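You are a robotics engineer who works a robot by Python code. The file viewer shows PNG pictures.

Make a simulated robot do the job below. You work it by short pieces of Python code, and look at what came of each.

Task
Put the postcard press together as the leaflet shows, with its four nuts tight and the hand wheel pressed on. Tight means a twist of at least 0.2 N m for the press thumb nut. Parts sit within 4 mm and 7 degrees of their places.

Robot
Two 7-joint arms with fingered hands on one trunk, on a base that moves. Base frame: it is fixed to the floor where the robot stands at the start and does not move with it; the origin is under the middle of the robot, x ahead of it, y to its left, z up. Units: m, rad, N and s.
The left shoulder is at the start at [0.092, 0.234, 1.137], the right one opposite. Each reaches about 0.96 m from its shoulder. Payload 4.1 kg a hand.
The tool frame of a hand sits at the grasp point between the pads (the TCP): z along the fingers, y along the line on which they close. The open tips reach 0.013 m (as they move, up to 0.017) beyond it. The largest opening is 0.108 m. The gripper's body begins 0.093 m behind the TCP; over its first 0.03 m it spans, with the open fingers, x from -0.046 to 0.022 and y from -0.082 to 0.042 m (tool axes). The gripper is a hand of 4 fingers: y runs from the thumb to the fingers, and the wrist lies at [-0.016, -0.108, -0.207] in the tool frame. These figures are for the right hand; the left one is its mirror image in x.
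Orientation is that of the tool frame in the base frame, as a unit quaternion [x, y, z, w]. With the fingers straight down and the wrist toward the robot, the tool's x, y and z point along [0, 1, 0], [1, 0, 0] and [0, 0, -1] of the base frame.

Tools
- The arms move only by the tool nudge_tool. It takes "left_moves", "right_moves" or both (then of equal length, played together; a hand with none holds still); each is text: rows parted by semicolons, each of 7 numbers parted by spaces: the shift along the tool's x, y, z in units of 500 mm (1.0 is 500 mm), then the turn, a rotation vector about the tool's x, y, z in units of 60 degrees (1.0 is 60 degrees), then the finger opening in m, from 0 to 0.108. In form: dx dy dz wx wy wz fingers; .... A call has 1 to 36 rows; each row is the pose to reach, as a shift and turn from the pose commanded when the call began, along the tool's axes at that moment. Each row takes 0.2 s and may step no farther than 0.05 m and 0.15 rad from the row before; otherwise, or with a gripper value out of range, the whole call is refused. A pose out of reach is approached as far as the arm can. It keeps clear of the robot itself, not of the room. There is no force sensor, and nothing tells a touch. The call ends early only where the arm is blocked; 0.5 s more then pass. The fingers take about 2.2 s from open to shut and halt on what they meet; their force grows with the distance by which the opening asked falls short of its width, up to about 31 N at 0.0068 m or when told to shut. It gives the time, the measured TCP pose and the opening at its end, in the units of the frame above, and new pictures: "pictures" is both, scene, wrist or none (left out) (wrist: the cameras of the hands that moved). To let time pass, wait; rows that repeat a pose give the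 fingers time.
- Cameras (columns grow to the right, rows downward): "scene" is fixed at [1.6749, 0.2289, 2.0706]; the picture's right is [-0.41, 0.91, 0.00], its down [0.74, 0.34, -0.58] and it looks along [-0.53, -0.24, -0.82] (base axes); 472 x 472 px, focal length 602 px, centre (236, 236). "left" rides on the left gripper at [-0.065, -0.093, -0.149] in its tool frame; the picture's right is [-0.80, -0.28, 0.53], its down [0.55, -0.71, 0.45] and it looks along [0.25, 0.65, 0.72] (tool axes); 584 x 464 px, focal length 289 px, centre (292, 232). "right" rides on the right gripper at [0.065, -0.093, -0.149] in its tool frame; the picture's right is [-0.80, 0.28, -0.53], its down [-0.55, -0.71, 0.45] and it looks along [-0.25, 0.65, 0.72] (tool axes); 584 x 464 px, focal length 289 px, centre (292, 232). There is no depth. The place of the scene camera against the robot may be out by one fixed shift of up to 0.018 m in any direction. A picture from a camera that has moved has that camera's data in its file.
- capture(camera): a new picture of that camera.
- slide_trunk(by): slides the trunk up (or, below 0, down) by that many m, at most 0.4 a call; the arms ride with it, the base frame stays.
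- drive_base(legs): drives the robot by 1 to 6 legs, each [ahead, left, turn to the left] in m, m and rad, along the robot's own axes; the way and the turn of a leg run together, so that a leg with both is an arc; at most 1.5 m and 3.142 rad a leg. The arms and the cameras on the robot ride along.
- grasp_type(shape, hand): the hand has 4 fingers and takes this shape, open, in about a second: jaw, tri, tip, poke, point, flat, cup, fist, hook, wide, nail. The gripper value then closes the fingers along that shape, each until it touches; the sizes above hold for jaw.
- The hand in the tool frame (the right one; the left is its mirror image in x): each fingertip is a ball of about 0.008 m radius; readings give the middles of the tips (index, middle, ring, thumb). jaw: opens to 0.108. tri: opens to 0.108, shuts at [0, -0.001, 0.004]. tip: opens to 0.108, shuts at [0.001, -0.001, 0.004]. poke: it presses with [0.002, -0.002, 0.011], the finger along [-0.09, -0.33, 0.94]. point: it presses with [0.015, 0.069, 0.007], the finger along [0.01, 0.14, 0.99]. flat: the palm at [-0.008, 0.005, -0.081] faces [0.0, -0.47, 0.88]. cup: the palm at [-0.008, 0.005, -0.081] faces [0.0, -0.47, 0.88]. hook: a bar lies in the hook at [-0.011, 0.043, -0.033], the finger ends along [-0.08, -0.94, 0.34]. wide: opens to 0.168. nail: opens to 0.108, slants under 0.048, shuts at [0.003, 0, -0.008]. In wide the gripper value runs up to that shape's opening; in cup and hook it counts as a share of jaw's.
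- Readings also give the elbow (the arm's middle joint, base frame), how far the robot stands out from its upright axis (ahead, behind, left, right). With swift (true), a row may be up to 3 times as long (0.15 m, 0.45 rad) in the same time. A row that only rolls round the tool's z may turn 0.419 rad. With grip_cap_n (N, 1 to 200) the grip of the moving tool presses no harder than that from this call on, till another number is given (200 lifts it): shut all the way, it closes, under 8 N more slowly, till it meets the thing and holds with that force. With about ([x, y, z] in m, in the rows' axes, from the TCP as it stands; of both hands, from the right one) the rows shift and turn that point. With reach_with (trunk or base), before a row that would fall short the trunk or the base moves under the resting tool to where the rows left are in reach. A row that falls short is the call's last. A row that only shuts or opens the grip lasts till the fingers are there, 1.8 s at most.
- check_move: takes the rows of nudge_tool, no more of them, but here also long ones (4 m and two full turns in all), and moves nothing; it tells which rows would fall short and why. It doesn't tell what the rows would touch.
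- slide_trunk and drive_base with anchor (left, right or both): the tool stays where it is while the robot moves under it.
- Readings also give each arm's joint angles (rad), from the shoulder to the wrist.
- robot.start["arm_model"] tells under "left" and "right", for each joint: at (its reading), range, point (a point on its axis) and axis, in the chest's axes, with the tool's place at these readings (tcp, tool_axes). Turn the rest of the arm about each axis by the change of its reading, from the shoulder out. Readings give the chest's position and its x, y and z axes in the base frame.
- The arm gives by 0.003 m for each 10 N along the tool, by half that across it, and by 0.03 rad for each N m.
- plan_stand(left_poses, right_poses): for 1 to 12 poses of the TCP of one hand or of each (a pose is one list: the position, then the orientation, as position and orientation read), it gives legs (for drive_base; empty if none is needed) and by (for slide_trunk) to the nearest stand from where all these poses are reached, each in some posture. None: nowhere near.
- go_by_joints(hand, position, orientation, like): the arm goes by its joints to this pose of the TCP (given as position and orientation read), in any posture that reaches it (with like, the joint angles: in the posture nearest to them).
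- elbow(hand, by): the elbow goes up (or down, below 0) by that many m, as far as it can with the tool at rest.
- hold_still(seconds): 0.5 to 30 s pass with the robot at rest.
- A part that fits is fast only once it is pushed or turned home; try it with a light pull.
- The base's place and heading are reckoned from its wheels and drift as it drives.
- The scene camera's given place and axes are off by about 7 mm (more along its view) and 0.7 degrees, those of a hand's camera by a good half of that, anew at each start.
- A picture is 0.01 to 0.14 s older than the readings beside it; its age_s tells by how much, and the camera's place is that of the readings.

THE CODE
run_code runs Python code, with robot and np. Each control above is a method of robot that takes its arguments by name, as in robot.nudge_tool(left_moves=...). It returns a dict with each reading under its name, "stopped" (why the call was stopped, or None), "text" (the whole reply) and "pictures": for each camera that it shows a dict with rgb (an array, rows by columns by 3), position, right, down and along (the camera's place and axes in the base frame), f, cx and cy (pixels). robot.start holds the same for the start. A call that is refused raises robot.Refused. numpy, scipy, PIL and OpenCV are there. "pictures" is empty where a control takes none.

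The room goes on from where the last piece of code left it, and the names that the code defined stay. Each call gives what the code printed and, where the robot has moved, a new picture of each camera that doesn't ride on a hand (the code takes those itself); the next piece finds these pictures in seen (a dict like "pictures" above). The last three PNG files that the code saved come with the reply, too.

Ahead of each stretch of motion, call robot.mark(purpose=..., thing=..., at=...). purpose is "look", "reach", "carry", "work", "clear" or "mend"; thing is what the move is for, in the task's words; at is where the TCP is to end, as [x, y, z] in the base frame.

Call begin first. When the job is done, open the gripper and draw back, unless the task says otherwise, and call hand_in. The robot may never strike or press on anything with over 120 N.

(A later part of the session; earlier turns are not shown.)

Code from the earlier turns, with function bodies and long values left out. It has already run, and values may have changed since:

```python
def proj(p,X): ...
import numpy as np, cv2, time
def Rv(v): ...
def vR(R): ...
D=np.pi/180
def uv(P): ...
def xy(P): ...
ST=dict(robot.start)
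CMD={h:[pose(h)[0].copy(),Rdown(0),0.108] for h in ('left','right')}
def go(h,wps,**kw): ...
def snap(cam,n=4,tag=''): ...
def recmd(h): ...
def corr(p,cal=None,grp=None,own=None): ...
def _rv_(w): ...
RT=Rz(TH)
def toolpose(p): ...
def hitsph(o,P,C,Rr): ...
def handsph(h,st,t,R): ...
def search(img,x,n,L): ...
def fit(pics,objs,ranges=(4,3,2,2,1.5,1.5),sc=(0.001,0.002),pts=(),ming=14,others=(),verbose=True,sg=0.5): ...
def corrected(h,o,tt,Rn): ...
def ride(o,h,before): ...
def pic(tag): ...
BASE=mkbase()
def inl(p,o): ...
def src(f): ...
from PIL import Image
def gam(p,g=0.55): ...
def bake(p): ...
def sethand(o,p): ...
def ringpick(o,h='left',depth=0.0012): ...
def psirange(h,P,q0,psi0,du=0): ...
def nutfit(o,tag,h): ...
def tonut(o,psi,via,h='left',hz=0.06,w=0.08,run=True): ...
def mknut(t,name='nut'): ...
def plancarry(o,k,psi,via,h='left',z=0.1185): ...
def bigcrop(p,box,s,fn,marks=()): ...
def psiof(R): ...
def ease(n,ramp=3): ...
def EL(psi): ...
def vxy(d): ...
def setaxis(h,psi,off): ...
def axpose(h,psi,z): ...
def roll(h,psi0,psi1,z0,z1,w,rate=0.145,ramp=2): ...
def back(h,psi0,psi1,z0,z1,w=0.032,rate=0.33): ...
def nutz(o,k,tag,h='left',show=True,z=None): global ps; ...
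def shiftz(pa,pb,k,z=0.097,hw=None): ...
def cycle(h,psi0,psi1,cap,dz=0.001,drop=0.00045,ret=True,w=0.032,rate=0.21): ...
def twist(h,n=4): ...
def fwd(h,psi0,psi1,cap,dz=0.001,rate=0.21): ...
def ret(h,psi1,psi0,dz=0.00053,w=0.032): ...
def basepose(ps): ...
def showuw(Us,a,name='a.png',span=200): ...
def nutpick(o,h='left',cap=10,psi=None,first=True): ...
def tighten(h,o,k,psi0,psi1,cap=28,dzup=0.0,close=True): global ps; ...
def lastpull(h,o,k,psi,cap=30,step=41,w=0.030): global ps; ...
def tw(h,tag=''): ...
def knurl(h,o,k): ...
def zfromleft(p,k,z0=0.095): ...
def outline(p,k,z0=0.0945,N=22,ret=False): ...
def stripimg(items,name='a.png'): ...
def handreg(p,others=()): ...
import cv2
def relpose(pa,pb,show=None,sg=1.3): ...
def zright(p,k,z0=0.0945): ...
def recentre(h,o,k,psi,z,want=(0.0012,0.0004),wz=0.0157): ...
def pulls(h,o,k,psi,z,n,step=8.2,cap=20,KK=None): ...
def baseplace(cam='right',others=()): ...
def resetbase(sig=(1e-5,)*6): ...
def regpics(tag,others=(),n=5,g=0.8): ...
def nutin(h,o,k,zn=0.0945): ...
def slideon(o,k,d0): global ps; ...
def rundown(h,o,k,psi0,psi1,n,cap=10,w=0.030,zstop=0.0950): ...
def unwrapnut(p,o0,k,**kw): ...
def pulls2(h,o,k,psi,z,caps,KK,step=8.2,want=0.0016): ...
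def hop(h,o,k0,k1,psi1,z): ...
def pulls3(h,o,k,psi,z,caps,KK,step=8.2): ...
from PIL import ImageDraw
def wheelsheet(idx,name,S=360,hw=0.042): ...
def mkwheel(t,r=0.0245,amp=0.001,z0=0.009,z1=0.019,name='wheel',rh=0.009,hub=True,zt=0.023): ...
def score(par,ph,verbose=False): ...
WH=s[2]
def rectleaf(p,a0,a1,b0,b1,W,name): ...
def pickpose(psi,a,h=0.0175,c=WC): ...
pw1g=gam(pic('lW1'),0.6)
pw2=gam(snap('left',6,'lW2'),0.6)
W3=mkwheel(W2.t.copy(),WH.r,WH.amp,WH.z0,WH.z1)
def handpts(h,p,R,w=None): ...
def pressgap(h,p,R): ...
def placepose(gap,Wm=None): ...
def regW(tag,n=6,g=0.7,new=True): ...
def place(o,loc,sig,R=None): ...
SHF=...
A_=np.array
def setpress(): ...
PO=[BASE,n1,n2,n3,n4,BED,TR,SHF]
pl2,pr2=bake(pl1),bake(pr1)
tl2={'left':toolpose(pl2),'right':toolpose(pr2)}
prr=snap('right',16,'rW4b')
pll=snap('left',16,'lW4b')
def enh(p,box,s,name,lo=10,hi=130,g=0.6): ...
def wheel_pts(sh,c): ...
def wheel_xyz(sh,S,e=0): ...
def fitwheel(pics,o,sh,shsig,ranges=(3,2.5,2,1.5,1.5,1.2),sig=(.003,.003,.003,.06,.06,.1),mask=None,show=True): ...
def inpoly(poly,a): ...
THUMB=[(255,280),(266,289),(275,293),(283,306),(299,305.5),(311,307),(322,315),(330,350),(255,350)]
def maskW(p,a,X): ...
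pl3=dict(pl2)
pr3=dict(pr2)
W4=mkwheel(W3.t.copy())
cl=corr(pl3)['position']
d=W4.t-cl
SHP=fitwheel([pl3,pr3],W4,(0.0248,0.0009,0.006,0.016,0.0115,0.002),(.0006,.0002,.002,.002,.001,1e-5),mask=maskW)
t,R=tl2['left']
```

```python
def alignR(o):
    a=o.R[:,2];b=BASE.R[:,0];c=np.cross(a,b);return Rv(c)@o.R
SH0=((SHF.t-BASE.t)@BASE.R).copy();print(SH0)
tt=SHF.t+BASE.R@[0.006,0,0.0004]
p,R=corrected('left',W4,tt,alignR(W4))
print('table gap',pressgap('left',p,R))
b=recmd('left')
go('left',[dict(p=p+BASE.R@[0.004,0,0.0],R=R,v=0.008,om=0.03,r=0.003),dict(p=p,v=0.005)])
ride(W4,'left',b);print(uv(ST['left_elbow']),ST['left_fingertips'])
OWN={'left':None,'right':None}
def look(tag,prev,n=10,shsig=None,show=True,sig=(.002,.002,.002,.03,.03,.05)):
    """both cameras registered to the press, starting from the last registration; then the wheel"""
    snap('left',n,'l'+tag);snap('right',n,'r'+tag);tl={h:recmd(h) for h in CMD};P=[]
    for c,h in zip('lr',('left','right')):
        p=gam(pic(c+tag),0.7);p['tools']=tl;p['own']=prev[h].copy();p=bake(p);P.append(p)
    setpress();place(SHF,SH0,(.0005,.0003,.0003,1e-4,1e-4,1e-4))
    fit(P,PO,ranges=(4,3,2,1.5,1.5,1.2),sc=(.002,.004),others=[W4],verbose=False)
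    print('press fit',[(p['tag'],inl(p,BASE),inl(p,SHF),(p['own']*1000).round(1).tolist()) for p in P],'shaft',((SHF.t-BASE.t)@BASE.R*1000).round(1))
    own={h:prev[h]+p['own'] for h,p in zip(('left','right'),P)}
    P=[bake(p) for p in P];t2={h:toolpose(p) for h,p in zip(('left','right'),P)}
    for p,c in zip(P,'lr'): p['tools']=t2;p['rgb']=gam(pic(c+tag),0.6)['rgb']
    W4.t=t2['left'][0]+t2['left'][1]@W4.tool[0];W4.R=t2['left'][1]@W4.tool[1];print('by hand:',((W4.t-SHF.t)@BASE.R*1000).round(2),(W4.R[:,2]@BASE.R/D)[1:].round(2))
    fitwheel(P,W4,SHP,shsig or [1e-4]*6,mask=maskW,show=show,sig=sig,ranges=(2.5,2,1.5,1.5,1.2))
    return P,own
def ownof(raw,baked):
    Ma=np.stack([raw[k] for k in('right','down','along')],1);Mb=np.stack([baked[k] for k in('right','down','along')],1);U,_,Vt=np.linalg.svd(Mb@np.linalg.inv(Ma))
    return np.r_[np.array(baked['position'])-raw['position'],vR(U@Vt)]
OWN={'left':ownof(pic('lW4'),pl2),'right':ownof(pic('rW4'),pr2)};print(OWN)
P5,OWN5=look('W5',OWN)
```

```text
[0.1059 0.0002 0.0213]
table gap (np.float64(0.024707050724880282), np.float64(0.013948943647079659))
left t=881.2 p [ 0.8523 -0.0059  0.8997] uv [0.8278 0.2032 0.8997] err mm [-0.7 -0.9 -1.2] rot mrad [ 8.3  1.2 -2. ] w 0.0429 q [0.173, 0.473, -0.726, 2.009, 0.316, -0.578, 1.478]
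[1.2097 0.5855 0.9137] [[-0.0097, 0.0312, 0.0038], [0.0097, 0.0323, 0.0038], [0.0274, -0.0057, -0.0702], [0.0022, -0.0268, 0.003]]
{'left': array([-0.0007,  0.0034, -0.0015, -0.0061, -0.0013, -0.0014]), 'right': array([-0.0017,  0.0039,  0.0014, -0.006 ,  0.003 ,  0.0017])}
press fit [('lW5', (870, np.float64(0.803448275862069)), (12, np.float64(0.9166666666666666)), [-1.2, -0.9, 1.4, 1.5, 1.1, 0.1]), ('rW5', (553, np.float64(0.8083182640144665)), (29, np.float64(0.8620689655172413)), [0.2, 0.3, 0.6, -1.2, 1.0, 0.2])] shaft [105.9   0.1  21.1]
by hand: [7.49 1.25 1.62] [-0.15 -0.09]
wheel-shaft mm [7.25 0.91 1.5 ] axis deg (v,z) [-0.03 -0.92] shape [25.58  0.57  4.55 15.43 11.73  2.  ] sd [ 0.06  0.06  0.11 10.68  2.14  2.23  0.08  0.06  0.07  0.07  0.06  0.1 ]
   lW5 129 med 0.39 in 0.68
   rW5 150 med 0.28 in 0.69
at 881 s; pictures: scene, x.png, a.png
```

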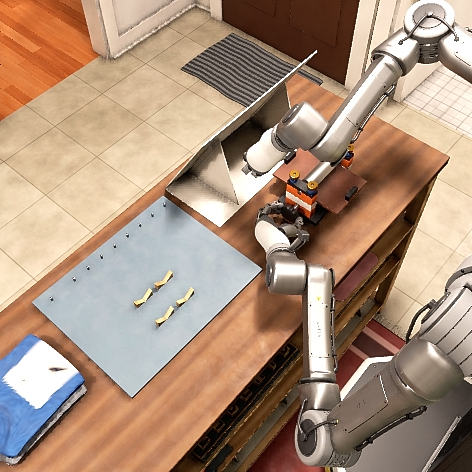

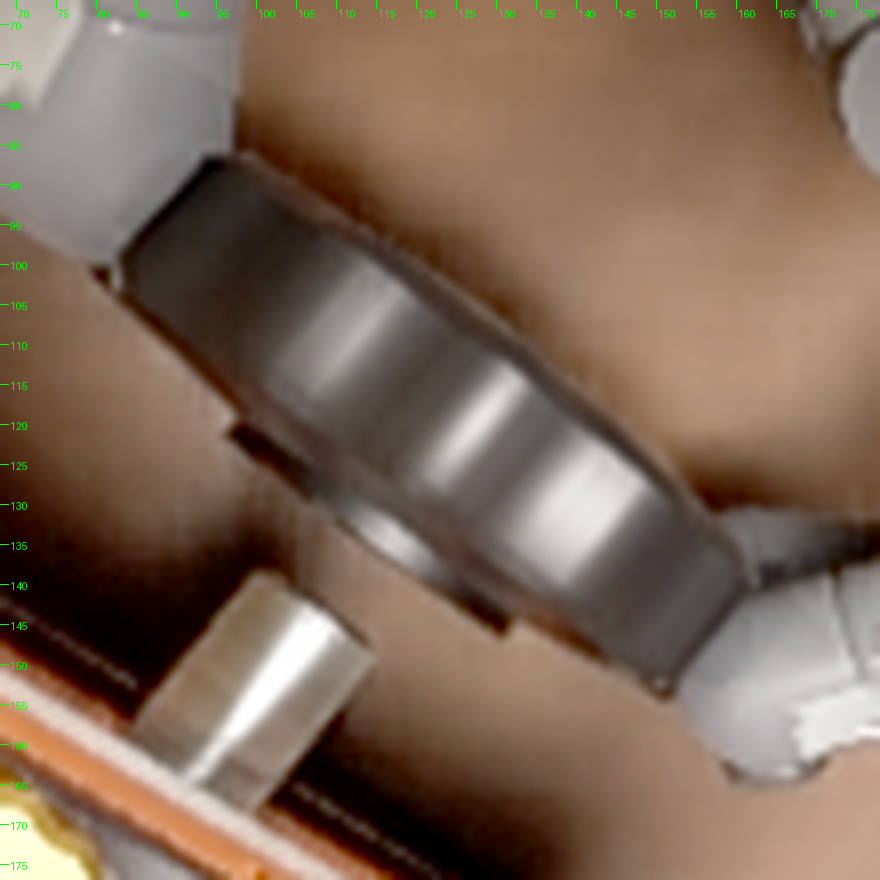

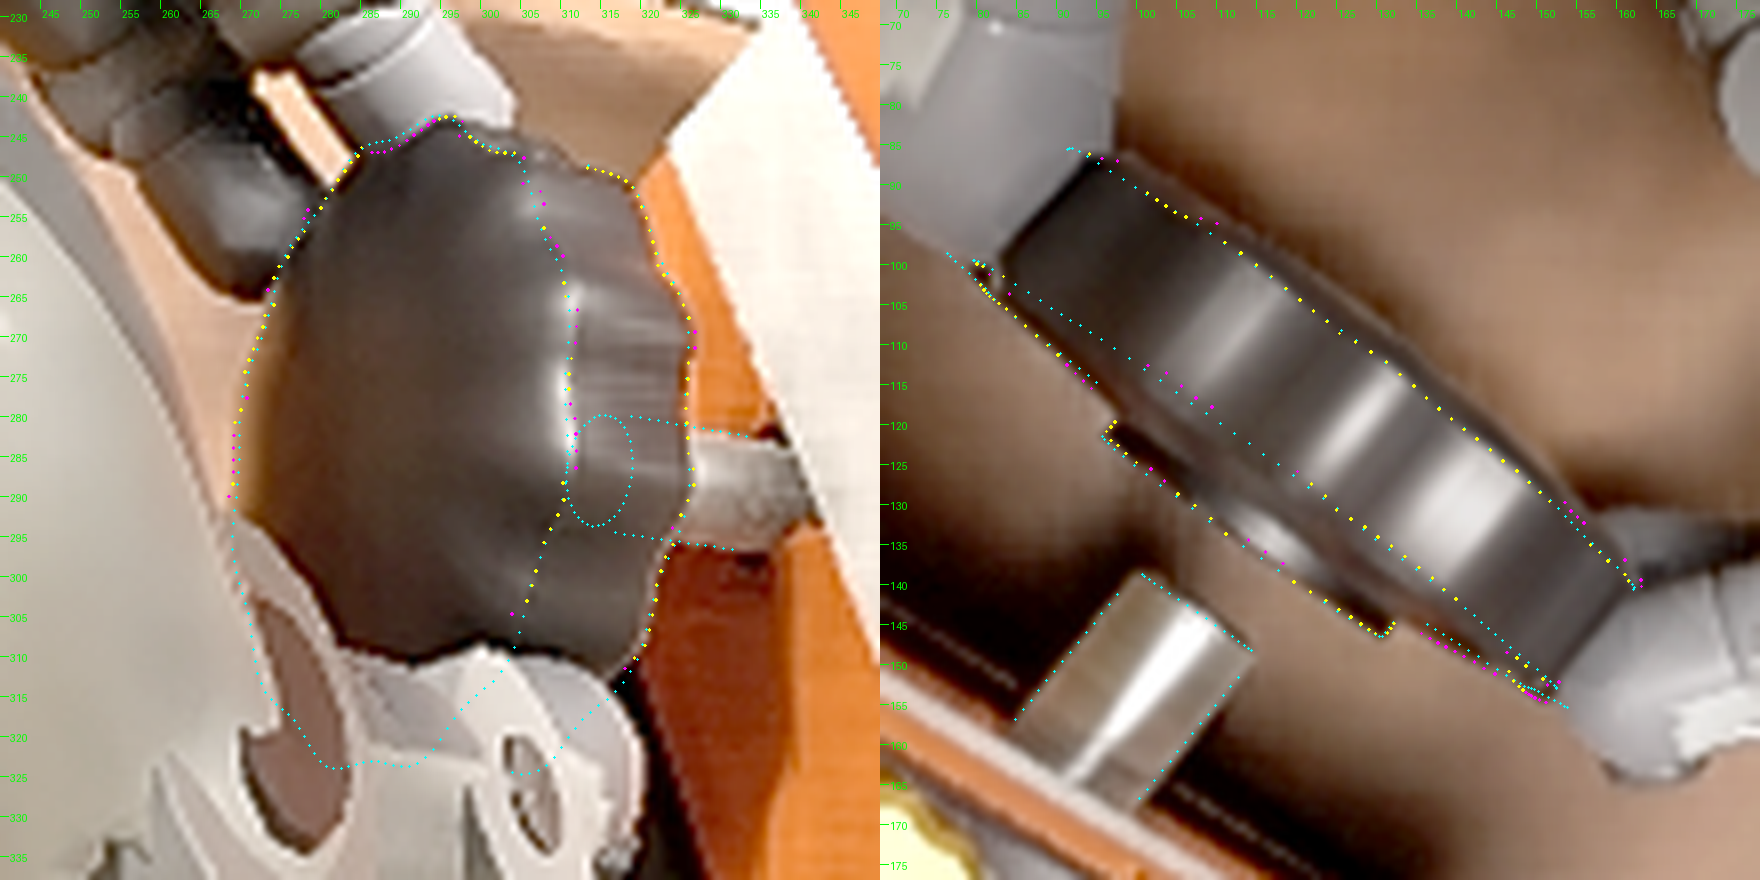

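```python
def step(d,v=0.004,**kw):
    b=recmd('left');go('left',[dict(p=CMD['left'][0]+BASE.R@np.array(d)/1000,v=v)],**kw);ride(W4,'left',b);print(ST['left_fingertips'])
step([-5.3,-0.9,-1.2],v=0.003)
P6,OWN6=look('W6',OWN5)
```

```text
left t=882.1 p [ 0.8471 -0.0043  0.8985] uv [0.8223 0.2034 0.8985] err mm [-0.6  0.3 -1.2] rot mrad [ 1.   0.7 -2. ] w 0.0427 q [0.173, 0.456, -0.73, 2.0, 0.3, -0.579, 1.473]
[[-0.0097, 0.0312, 0.0038], [0.0097, 0.0323, 0.0038], [0.0274, -0.0057, -0.0702], [0.0022, -0.0268, 0.003]]
press fit [('lW6', (860, np.float64(0.8186046511627907)), (7, np.float64(0.8571428571428571)), [1.5, 0.2, -1.9, 1.5, 0.1, 0.4]), ('rW6', (551, np.float64(0.809437386569873)), (29, np.float64(0.8620689655172413)), [-0.2, -0.2, -0.7, 0.9, -0.6, -0.1])] shaft [105.9   0.2  21.1]
by hand: [ 1.71  0.81 -0.16] [-0.19  0.13]
wheel-shaft mm [ 1.14  0.56 -0.33] axis deg (v,z) [-0.82  0.61] shape [25.4   0.68  4.44 15.74 11.67  2.  ] sd [0.08 0.06 0.12 9.71 3.36 2.51 0.09 0.06 0.07 0.07 0.05 0.1 ]
   lW6 132 med 0.42 in 0.65
   rW6 125 med 0.42 in 0.68
at 882 s; pictures: scene, x.png, a.png
```

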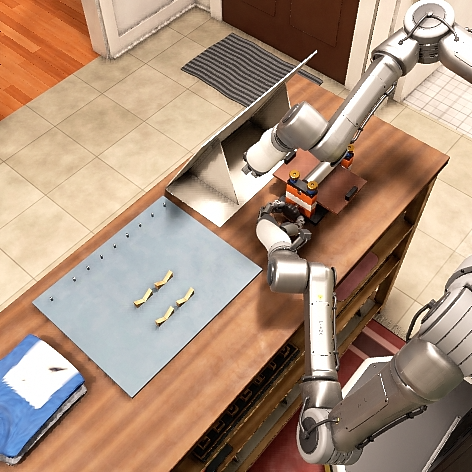

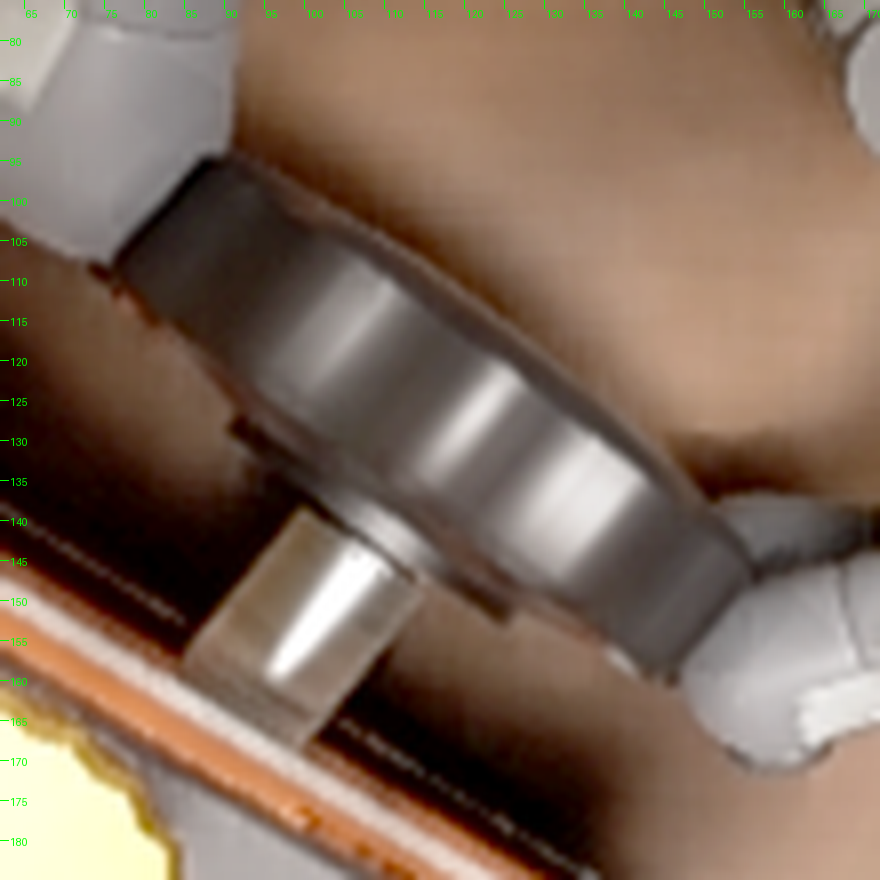

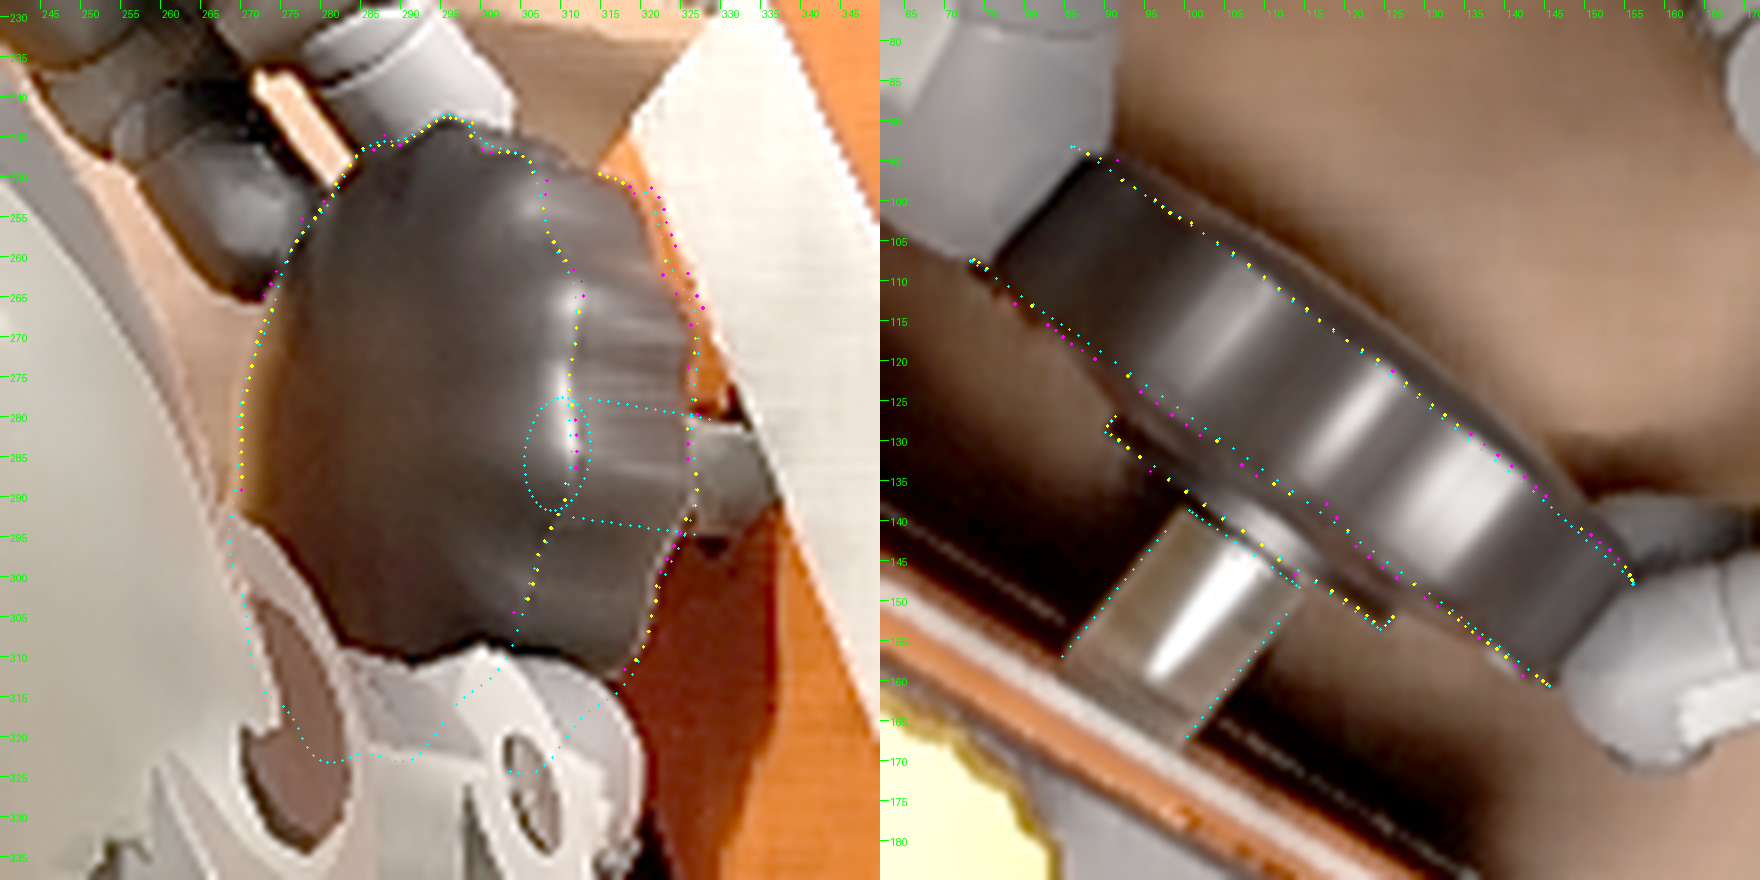

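```python
robot.mark(purpose='work',thing='hand wheel',at=[float(x) for x in CMD['left'][0]+BASE.R@[-0.014,0,0]])
b=recmd('left');p_=CMD['left'][0]
go('left',[dict(p=p_+BASE.R@[-0.0008,-0.0006,0.0001],v=0.0015),dict(p=p_+BASE.R@[-0.0055,-0.0007,0.0001],v=0.002)]);ride(W4,'left',b);print(ST['left_fingertips'])
P7,OWN7=look('W7',OWN6)
```

```text
left t=883.4 p [ 0.8424 -0.0026  0.8987] uv [0.8173 0.2039 0.8987] err mm [ 0.2  1.4 -1.1] rot mrad [ 1.   0.7 -2. ] w 0.0426 q [0.175, 0.443, -0.731, 1.995, 0.291, -0.585, 1.473]
[[-0.0097, 0.0312, 0.0038], [0.0097, 0.0323, 0.0038], [0.0274, -0.0057, -0.0702], [0.0022, -0.0268, 0.003]]
press fit [('lW7', (868, np.float64(0.7476958525345622)), (4, np.float64(0.25)), [-2.4, 0.5, 1.7, 0.6, -0.1, 1.2]), ('rW7', (549, np.float64(0.8069216757741348)), (25, np.float64(1.0)), [0.2, 0.2, 0.6, -1.0, 0.4, 0.5])] shaft [104.3   0.1  21.4]
by hand: [-1.34  0.47 -0.24] [-0.14  0.15]
wheel-shaft mm [-1.84  0.22 -0.35] axis deg (v,z) [-0.03 -0.18] shape [25.45  0.7   4.82 15.48 11.53  2.  ] sd [0.09 0.07 0.11 8.64 3.2  2.65 0.09 0.06 0.07 0.07 0.06 0.1 ]
   lW7 128 med 0.32 in 0.83
   rW7 106 med 0.26 in 0.73
at 883 s; pictures: scene, x.png, a.png
```

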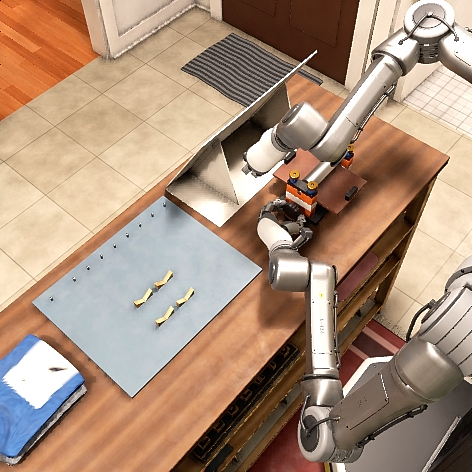

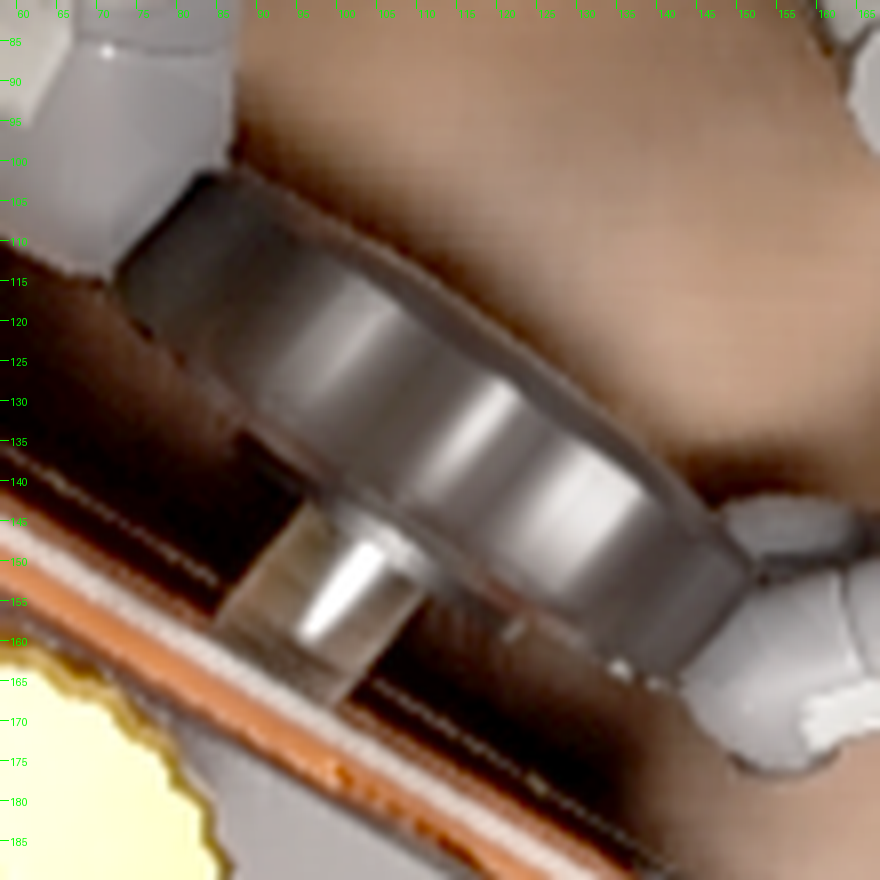

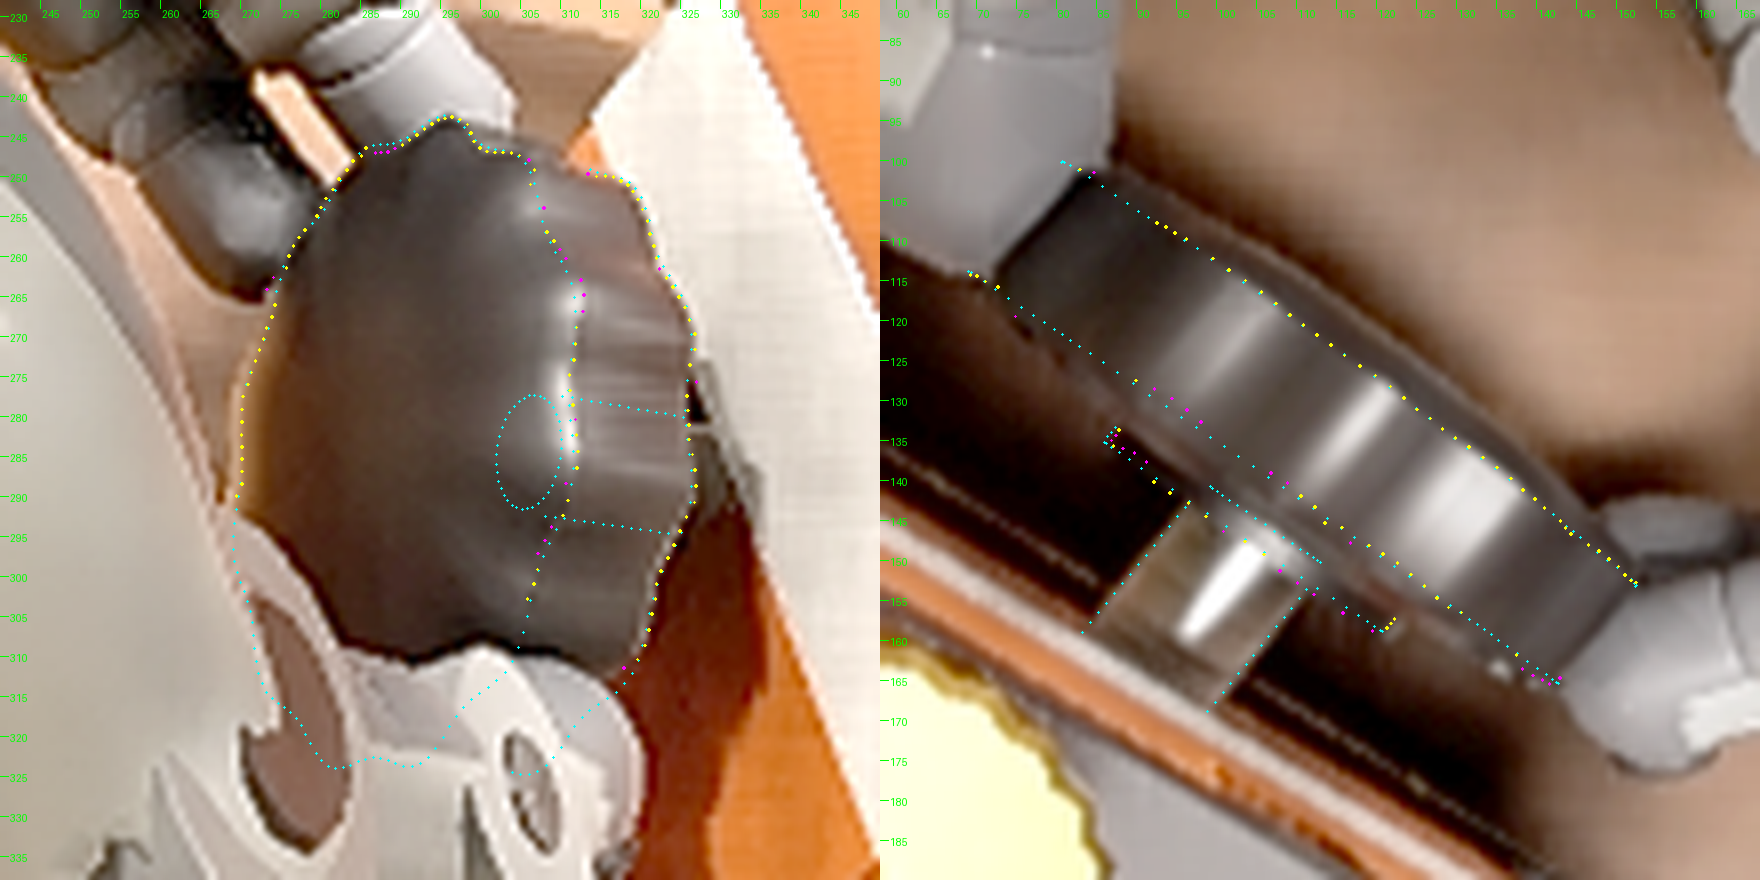

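```python
import inspect
def look(tag,prev,n=10,shsig=None,show=True,sig=(.002,.002,.002,.03,.03,.05),byhand=True):
    snap('left',n,'l'+tag);snap('right',n,'r'+tag);tl={h:recmd(h) for h in CMD};P=[]
    for c,h in zip('lr',('left','right')):
        p=gam(pic(c+tag),0.7);p['tools']=tl;p['own']=prev[h].copy();p=bake(p);P.append(p)
    setpress();place(SHF,SH0,(1e-5,)*6)
    fit(P,PO[:-1],ranges=(4,3,2,1.5,1.5,1.2),sc=(.002,.004),others=[W4],verbose=False)
    print('press fit',[(p['tag'],inl(p,BASE)[0],round(float(inl(p,BASE)[1]),2),(p['own']*1000).round(1).tolist()) for p in P])
    own={h:prev[h]+p['own'] for h,p in zip(('left','right'),P)}
    P=[bake(p) for p in P];t2={h:toolpose(p) for h,p in zip(('left','right'),P)}
    for p,c in zip(P,'lr'): p['tools']=t2;p['rgb']=gam(pic(c+tag),0.6)['rgb']
    print('left TCP in press frame',((t2['left'][0]-BASE.t)@BASE.R*1000).round(2),'cmd',((CMD['left'][0]-BASE.t)@BASE.R*1000).round(2),'right cam',((corr(P[1])['position']-BASE.t)@BASE.R*1000).round(2))
    if byhand:
        W4.t=t2['left'][0]+t2['left'][1]@W4.tool[0];W4.R=t2['left'][1]@W4.tool[1];print('by hand:',((W4.t-SHF.t)@BASE.R*1000).round(2),(W4.R[:,2]@BASE.R/D)[1:].round(2))
    fitwheel(P,W4,SHP,shsig or [5e-5]*6,mask=maskW,show=show,sig=sig,ranges=(2.5,2,1.5,1.5,1.2))
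    return P,own
for Pk in (P6,P7): print('TCP',((Pk[0]['tools']['left'][0]-BASE.t)@BASE.R*1000).round(2),'cmd',((Pk[0]['cmd']['left'][0]-BASE.t)@BASE.R*1000).round(2),'right cam',((corr(Pk[1])['position']-BASE.t)@BASE.R*1000).round(2))
step([-7,0,0.1],v=0.0025)
P8,OWN8=look('W8',OWN7)
```

```text
TCP [122.6    3.52  24.83] cmd [125.96   0.52  25.47] right cam [104.83  54.22 250.38]
TCP [117.93   3.11  25.  ] cmd [120.46  -0.18  25.57] right cam [104.83  54.55 250.96]
left t=884.5 p [ 0.834  -0.001   0.8984] uv [0.8088 0.2034 0.8984] err mm [-1.3  1.4 -1.5] rot mrad [ 0.9 -1.  -2.1] w 0.043 q [0.178, 0.421, -0.735, 1.988, 0.279, -0.597, 1.471]
[[-0.0097, 0.0305, 0.0041], [0.0097, 0.0323, 0.0038], [0.0274, -0.0057, -0.0702], [0.0022, -0.0268, 0.003]]
press fit [('lW8', 813, 0.73, [-0.1, 0.5, -1.0, -0.2, -0.0, -1.5]), ('rW8', 546, 0.82, [-0.2, -0.4, -0.5, 2.0, -0.9, 0.2])]
left TCP in press frame [110.02   2.74  25.2 ] cmd [113.46  -0.18  25.67] right cam [104.9   54.02 250.47]
by hand: [-10.88  -0.04   0.07] [-0.16  0.17]
wheel-shaft mm [-10.94  -0.02  -1.04] axis deg (v,z) [-0.26  1.82] shape [25.58  0.67  4.69 15.5  11.69  2.  ] sd [0.06 0.1  0.1  8.69 1.89 2.42 0.05 0.04 0.04 0.04 0.05 0.05]
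   lW8 129 med 0.32 in 0.82
   rW8 136 med 0.30 in 0.73
at 885 s; pictures: scene, x.png, a.png
```

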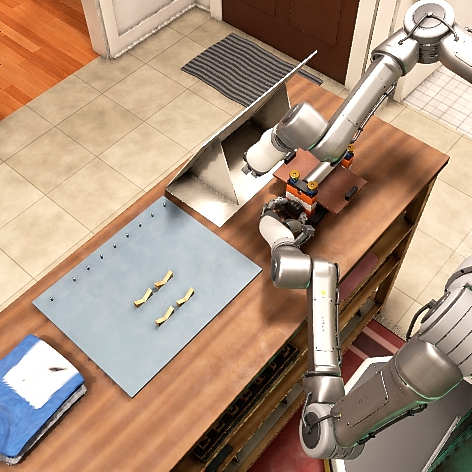

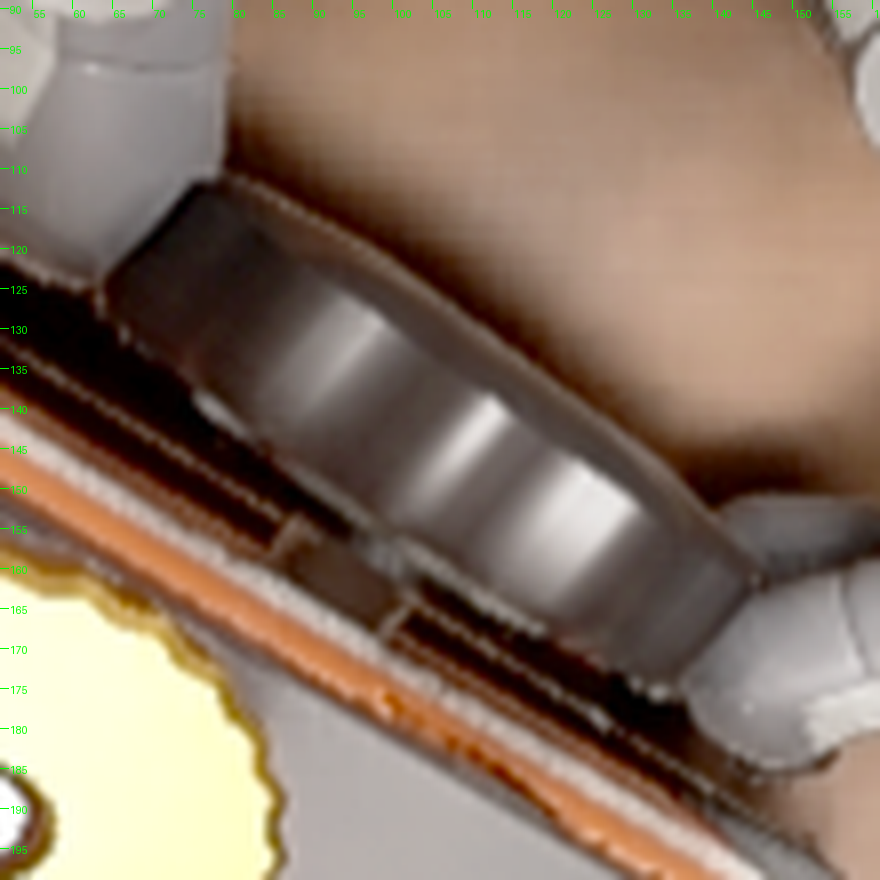

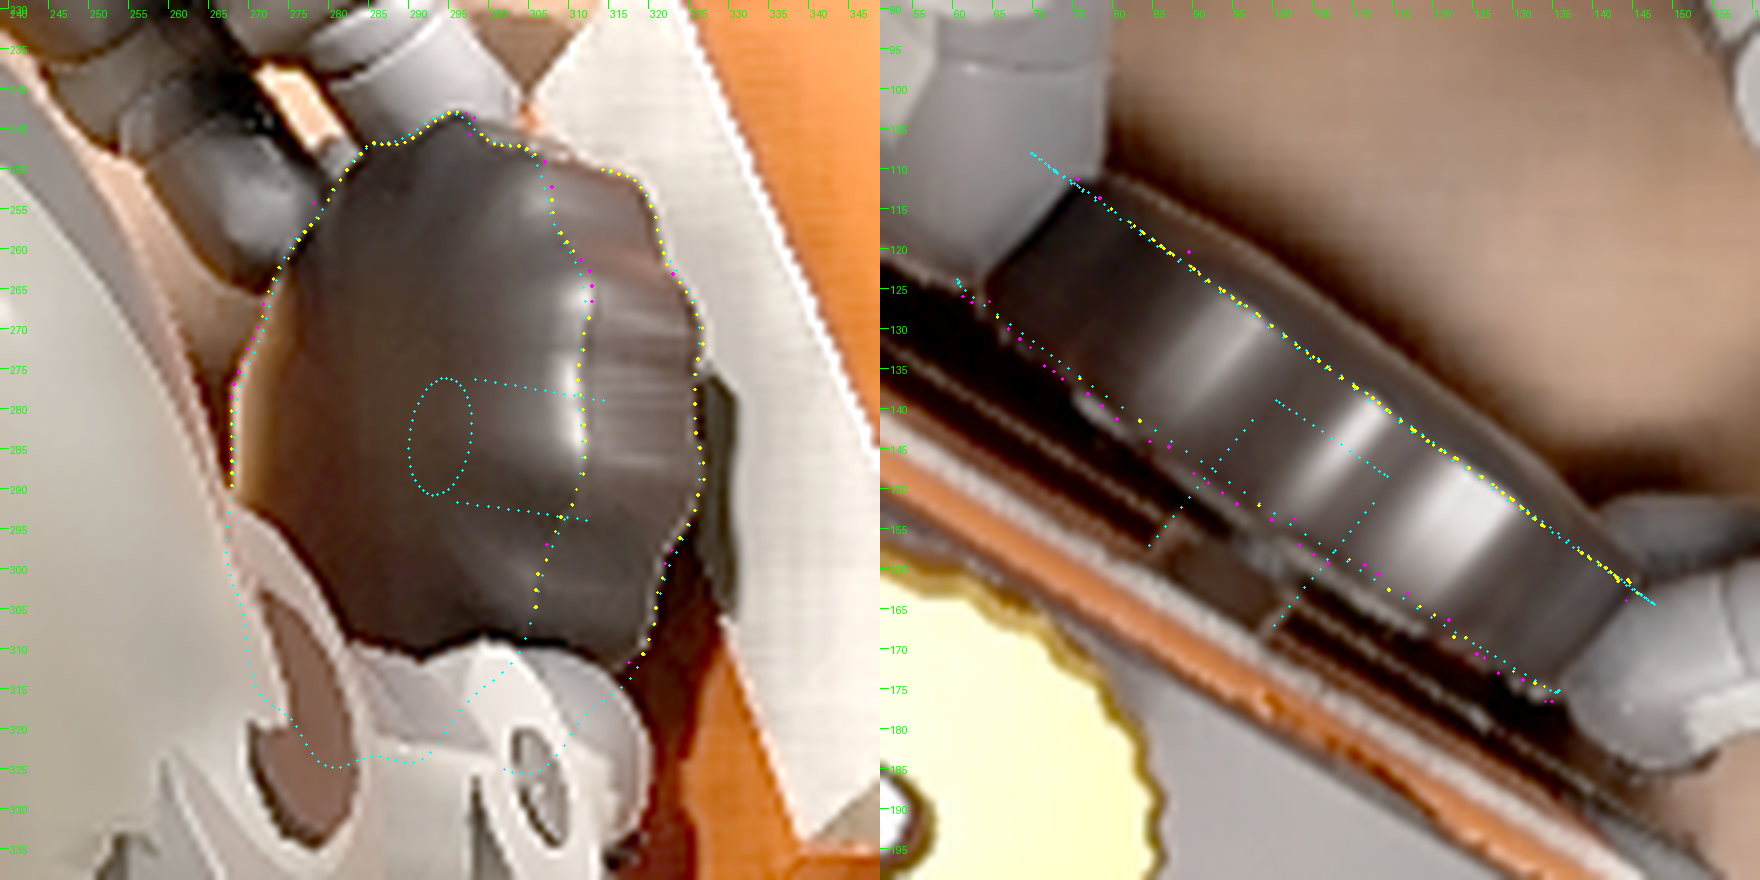

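```python
step([-5,0,0],v=0.002)
P9,OWN9=look('W9',OWN8)
```

```text
left t=885.6 p [ 0.8316 -0.001   0.8977] uv [0.8065 0.2028 0.8977] err mm [ 1.1  0.2 -2.2] rot mrad [ 2.1  0.6 -0.3] w 0.043 q [0.178, 0.41, -0.735, 1.981, 0.271, -0.599, 1.471]
[[-0.009, 0.03, 0.0038], [0.0097, 0.0307, 0.0038], [0.0274, -0.0057, -0.0702], [0.0013, -0.0273, 0.0024]]
press fit [('lW9', 810, 0.76, [0.4, 0.3, 1.0, 0.9, 0.7, 0.2]), ('rW9', 545, 0.79, [-0.0, 0.1, 0.0, -0.2, -0.2, 0.1])]
left TCP in press frame [106.85   2.43  24.53] cmd [108.46  -0.18  25.67] right cam [105.11  54.23 250.52]
by hand: [-14.04  -0.38  -0.59] [-0.03  0.12]
wheel-shaft mm [-13.59  -0.01  -1.83] axis deg (v,z) [-0.26  1.84] shape [25.51  0.68  4.63 15.57 11.69  2.  ] sd [0.06 0.1  0.1  8.25 2.06 2.41 0.05 0.04 0.04 0.04 0.05 0.05]
   lW9 126 med 0.25 in 0.90
   rW9 134 med 0.51 in 0.61
at 886 s; pictures: scene, x.png, a.png
```

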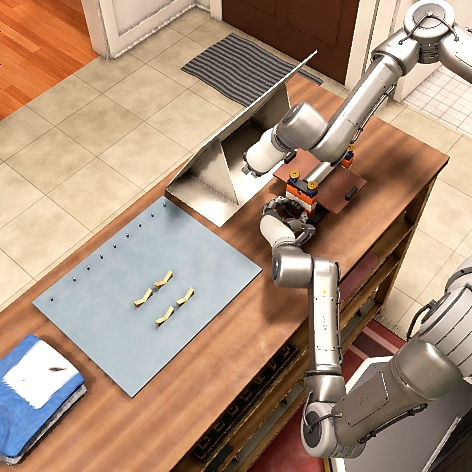

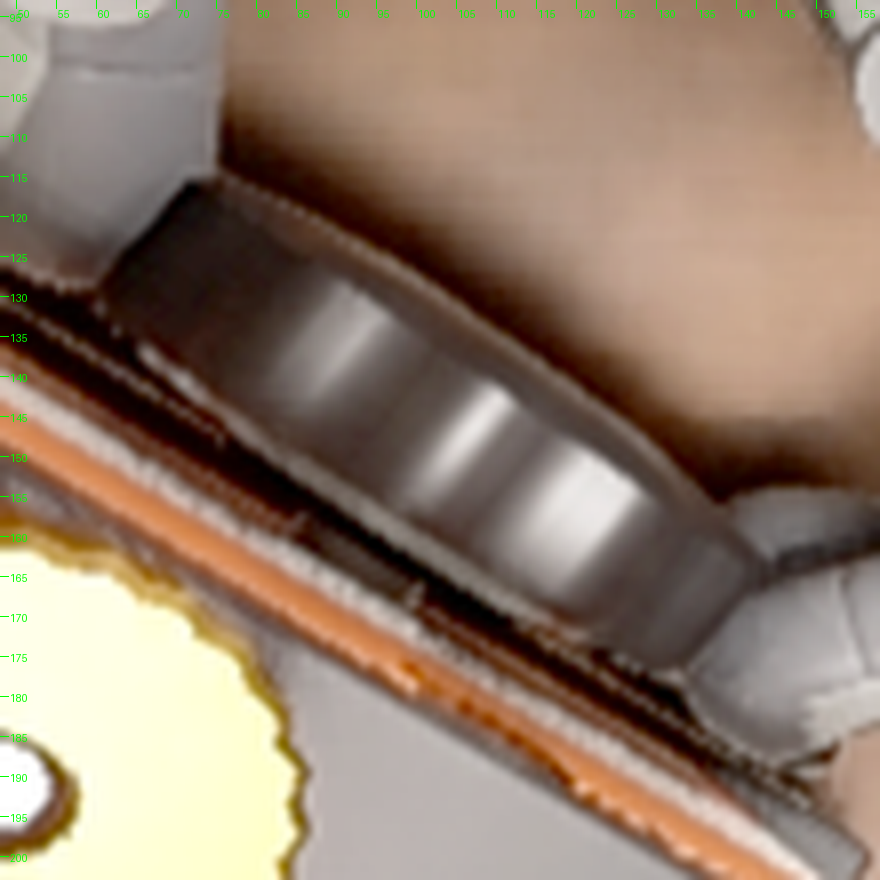

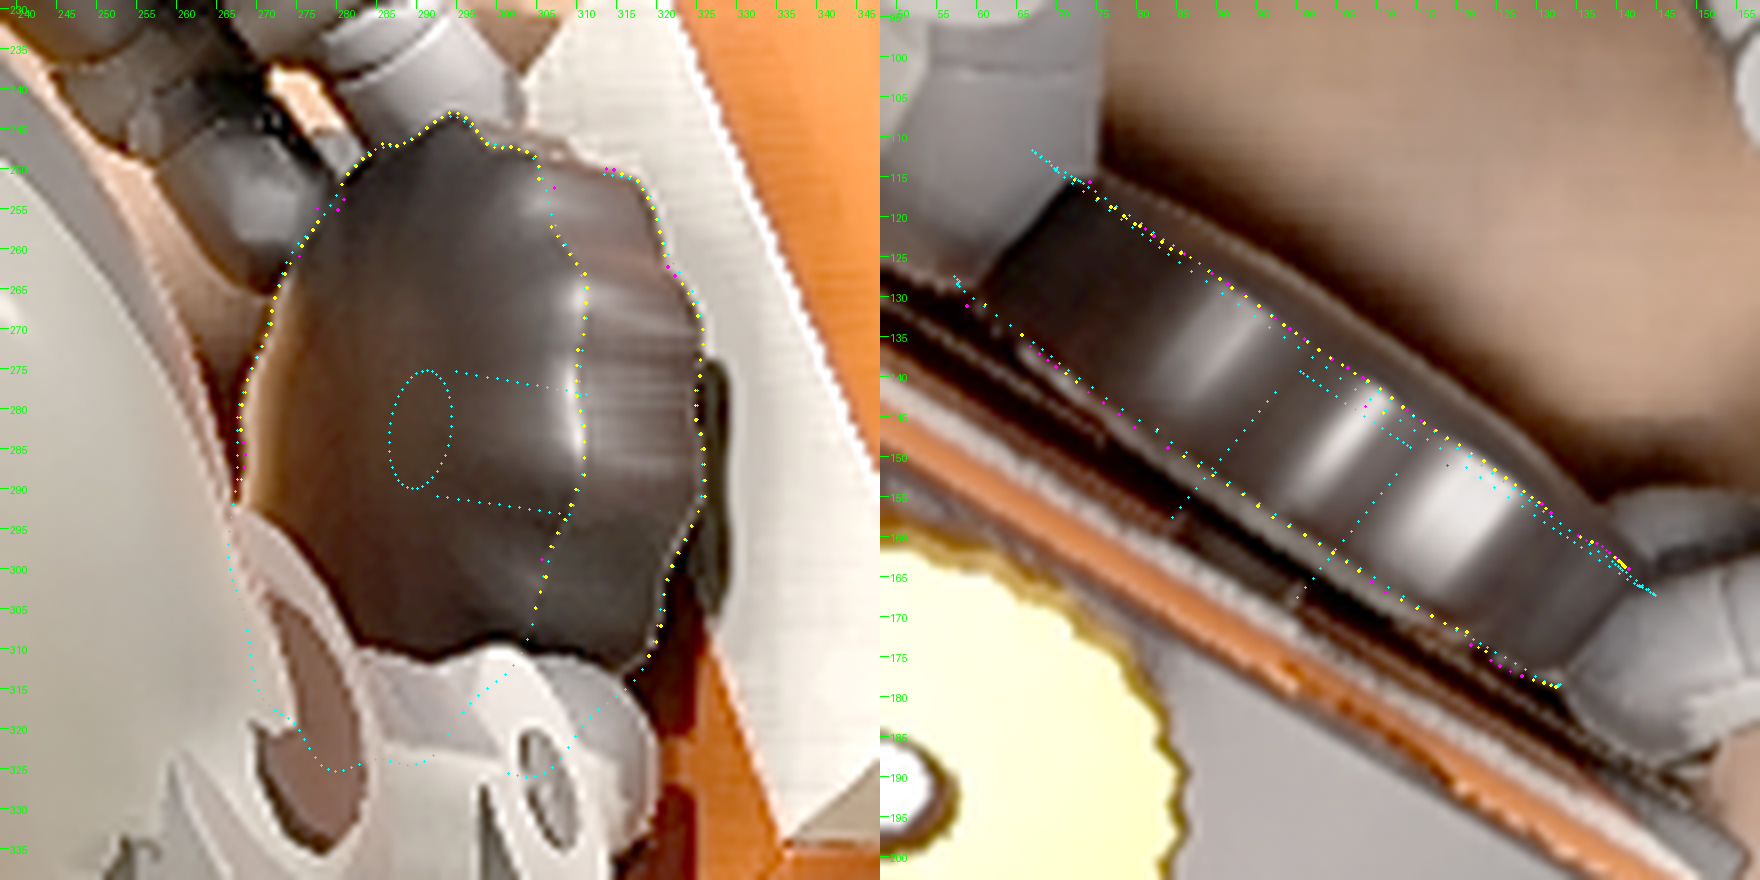

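```python
def wheel_pts(sh,c):
    r,amp,z0,z1,rh,zh=sh;th=np.arange(0,2*np.pi,2*np.pi/144);n=np.c_[np.cos(th),np.sin(th)]
    face=(n*(c[:2]-n*r)).sum(1)/np.linalg.norm(c)
    if c[2]>z1+0.04: return [('z1',t) for t,f in zip(th,face)]+[('z0',t) for t,f in zip(th,face) if f>0.12]
    return [('z1',t) for t,f in zip(th,face) if f>0.25]+[('z0',t) for t,f in zip(th,face) if f>0.25]
for Pk in (P8,P9):
    o=mkwheel(W4.t.copy());t2=Pk[0]['tools'];o.t=t2['left'][0]+t2['left'][1]@W4.tool[0];o.R=t2['left'][1]@W4.tool[1]
    fitwheel(Pk,o,SHP,[2e-5]*6,mask=maskW,show=False,sig=(.002,.001,.001,.03,.03,.05),ranges=(2.5,2,1.5,1.5,1.2))
step([-6,0,0.3],v=0.002)
P10,OWN10=look('W10',OWN9,shsig=[2e-5]*6)
```

```text
wheel-shaft mm [-10.39   0.47  -0.86] axis deg (v,z) [-0.54  2.65] shape [25.55  0.64  4.74 15.45 11.69  2.  ] sd [0.08 0.11 0.08 8.81 3.32 2.56 0.02 0.02 0.02 0.02 0.02 0.02]
   lW8 127 med 0.24 in 0.88
   rW8 82 med 0.24 in 0.83
wheel-shaft mm [-14.26  -0.79  -2.21] axis deg (v,z) [0.12 1.13] shape [25.56  0.64  4.73 15.46 11.69  2.  ] sd [0.08 0.12 0.09 8.56 3.31 2.54 0.02 0.02 0.02 0.02 0.02 0.02]
   lW9 129 med 0.24 in 0.88
   rW9 58 med 0.25 in 0.81
left t=886.9 p [ 0.8296 -0.0016  0.8978] uv [0.8047 0.2018 0.8978] err mm [ 5.  -1.8 -2.4] rot mrad [ 1.1 -3.8  2.4] w 0.0431 q [0.178, 0.401, -0.74, 1.974, 0.26, -0.599, 1.471]
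[[-0.009, 0.03, 0.0038], [0.0097, 0.0307, 0.0038], [0.0274, -0.0057, -0.0702], [0.0013, -0.0273, 0.0024]]
press fit [('lW10', 795, 0.75, [0.5, -0.5, -1.1, -0.2, 1.9, -0.2]), ('rW10', 554, 0.77, [1.0, 0.5, -0.1, 0.6, 0.2, -1.8])]
left TCP in press frame [105.6    2.12  24.85] cmd [102.46  -0.18  25.97] right cam [106.05  54.05 250.1 ]
by hand: [-15.28  -0.7   -0.32] [0.02 0.3 ]
wheel-shaft mm [-15.83  -2.72  -3.87] axis deg (v,z) [0.46 1.54] shape [25.56  0.64  4.73 15.46 11.69  2.  ] sd [0.09 0.14 0.09 9.43 3.61 3.01 0.02 0.02 0.02 0.02 0.02 0.02]
   lW10 127 med 0.29 in 0.88
   rW10 57 med 0.39 in 0.67
at 887 s; pictures: scene, x.png, a.png
```

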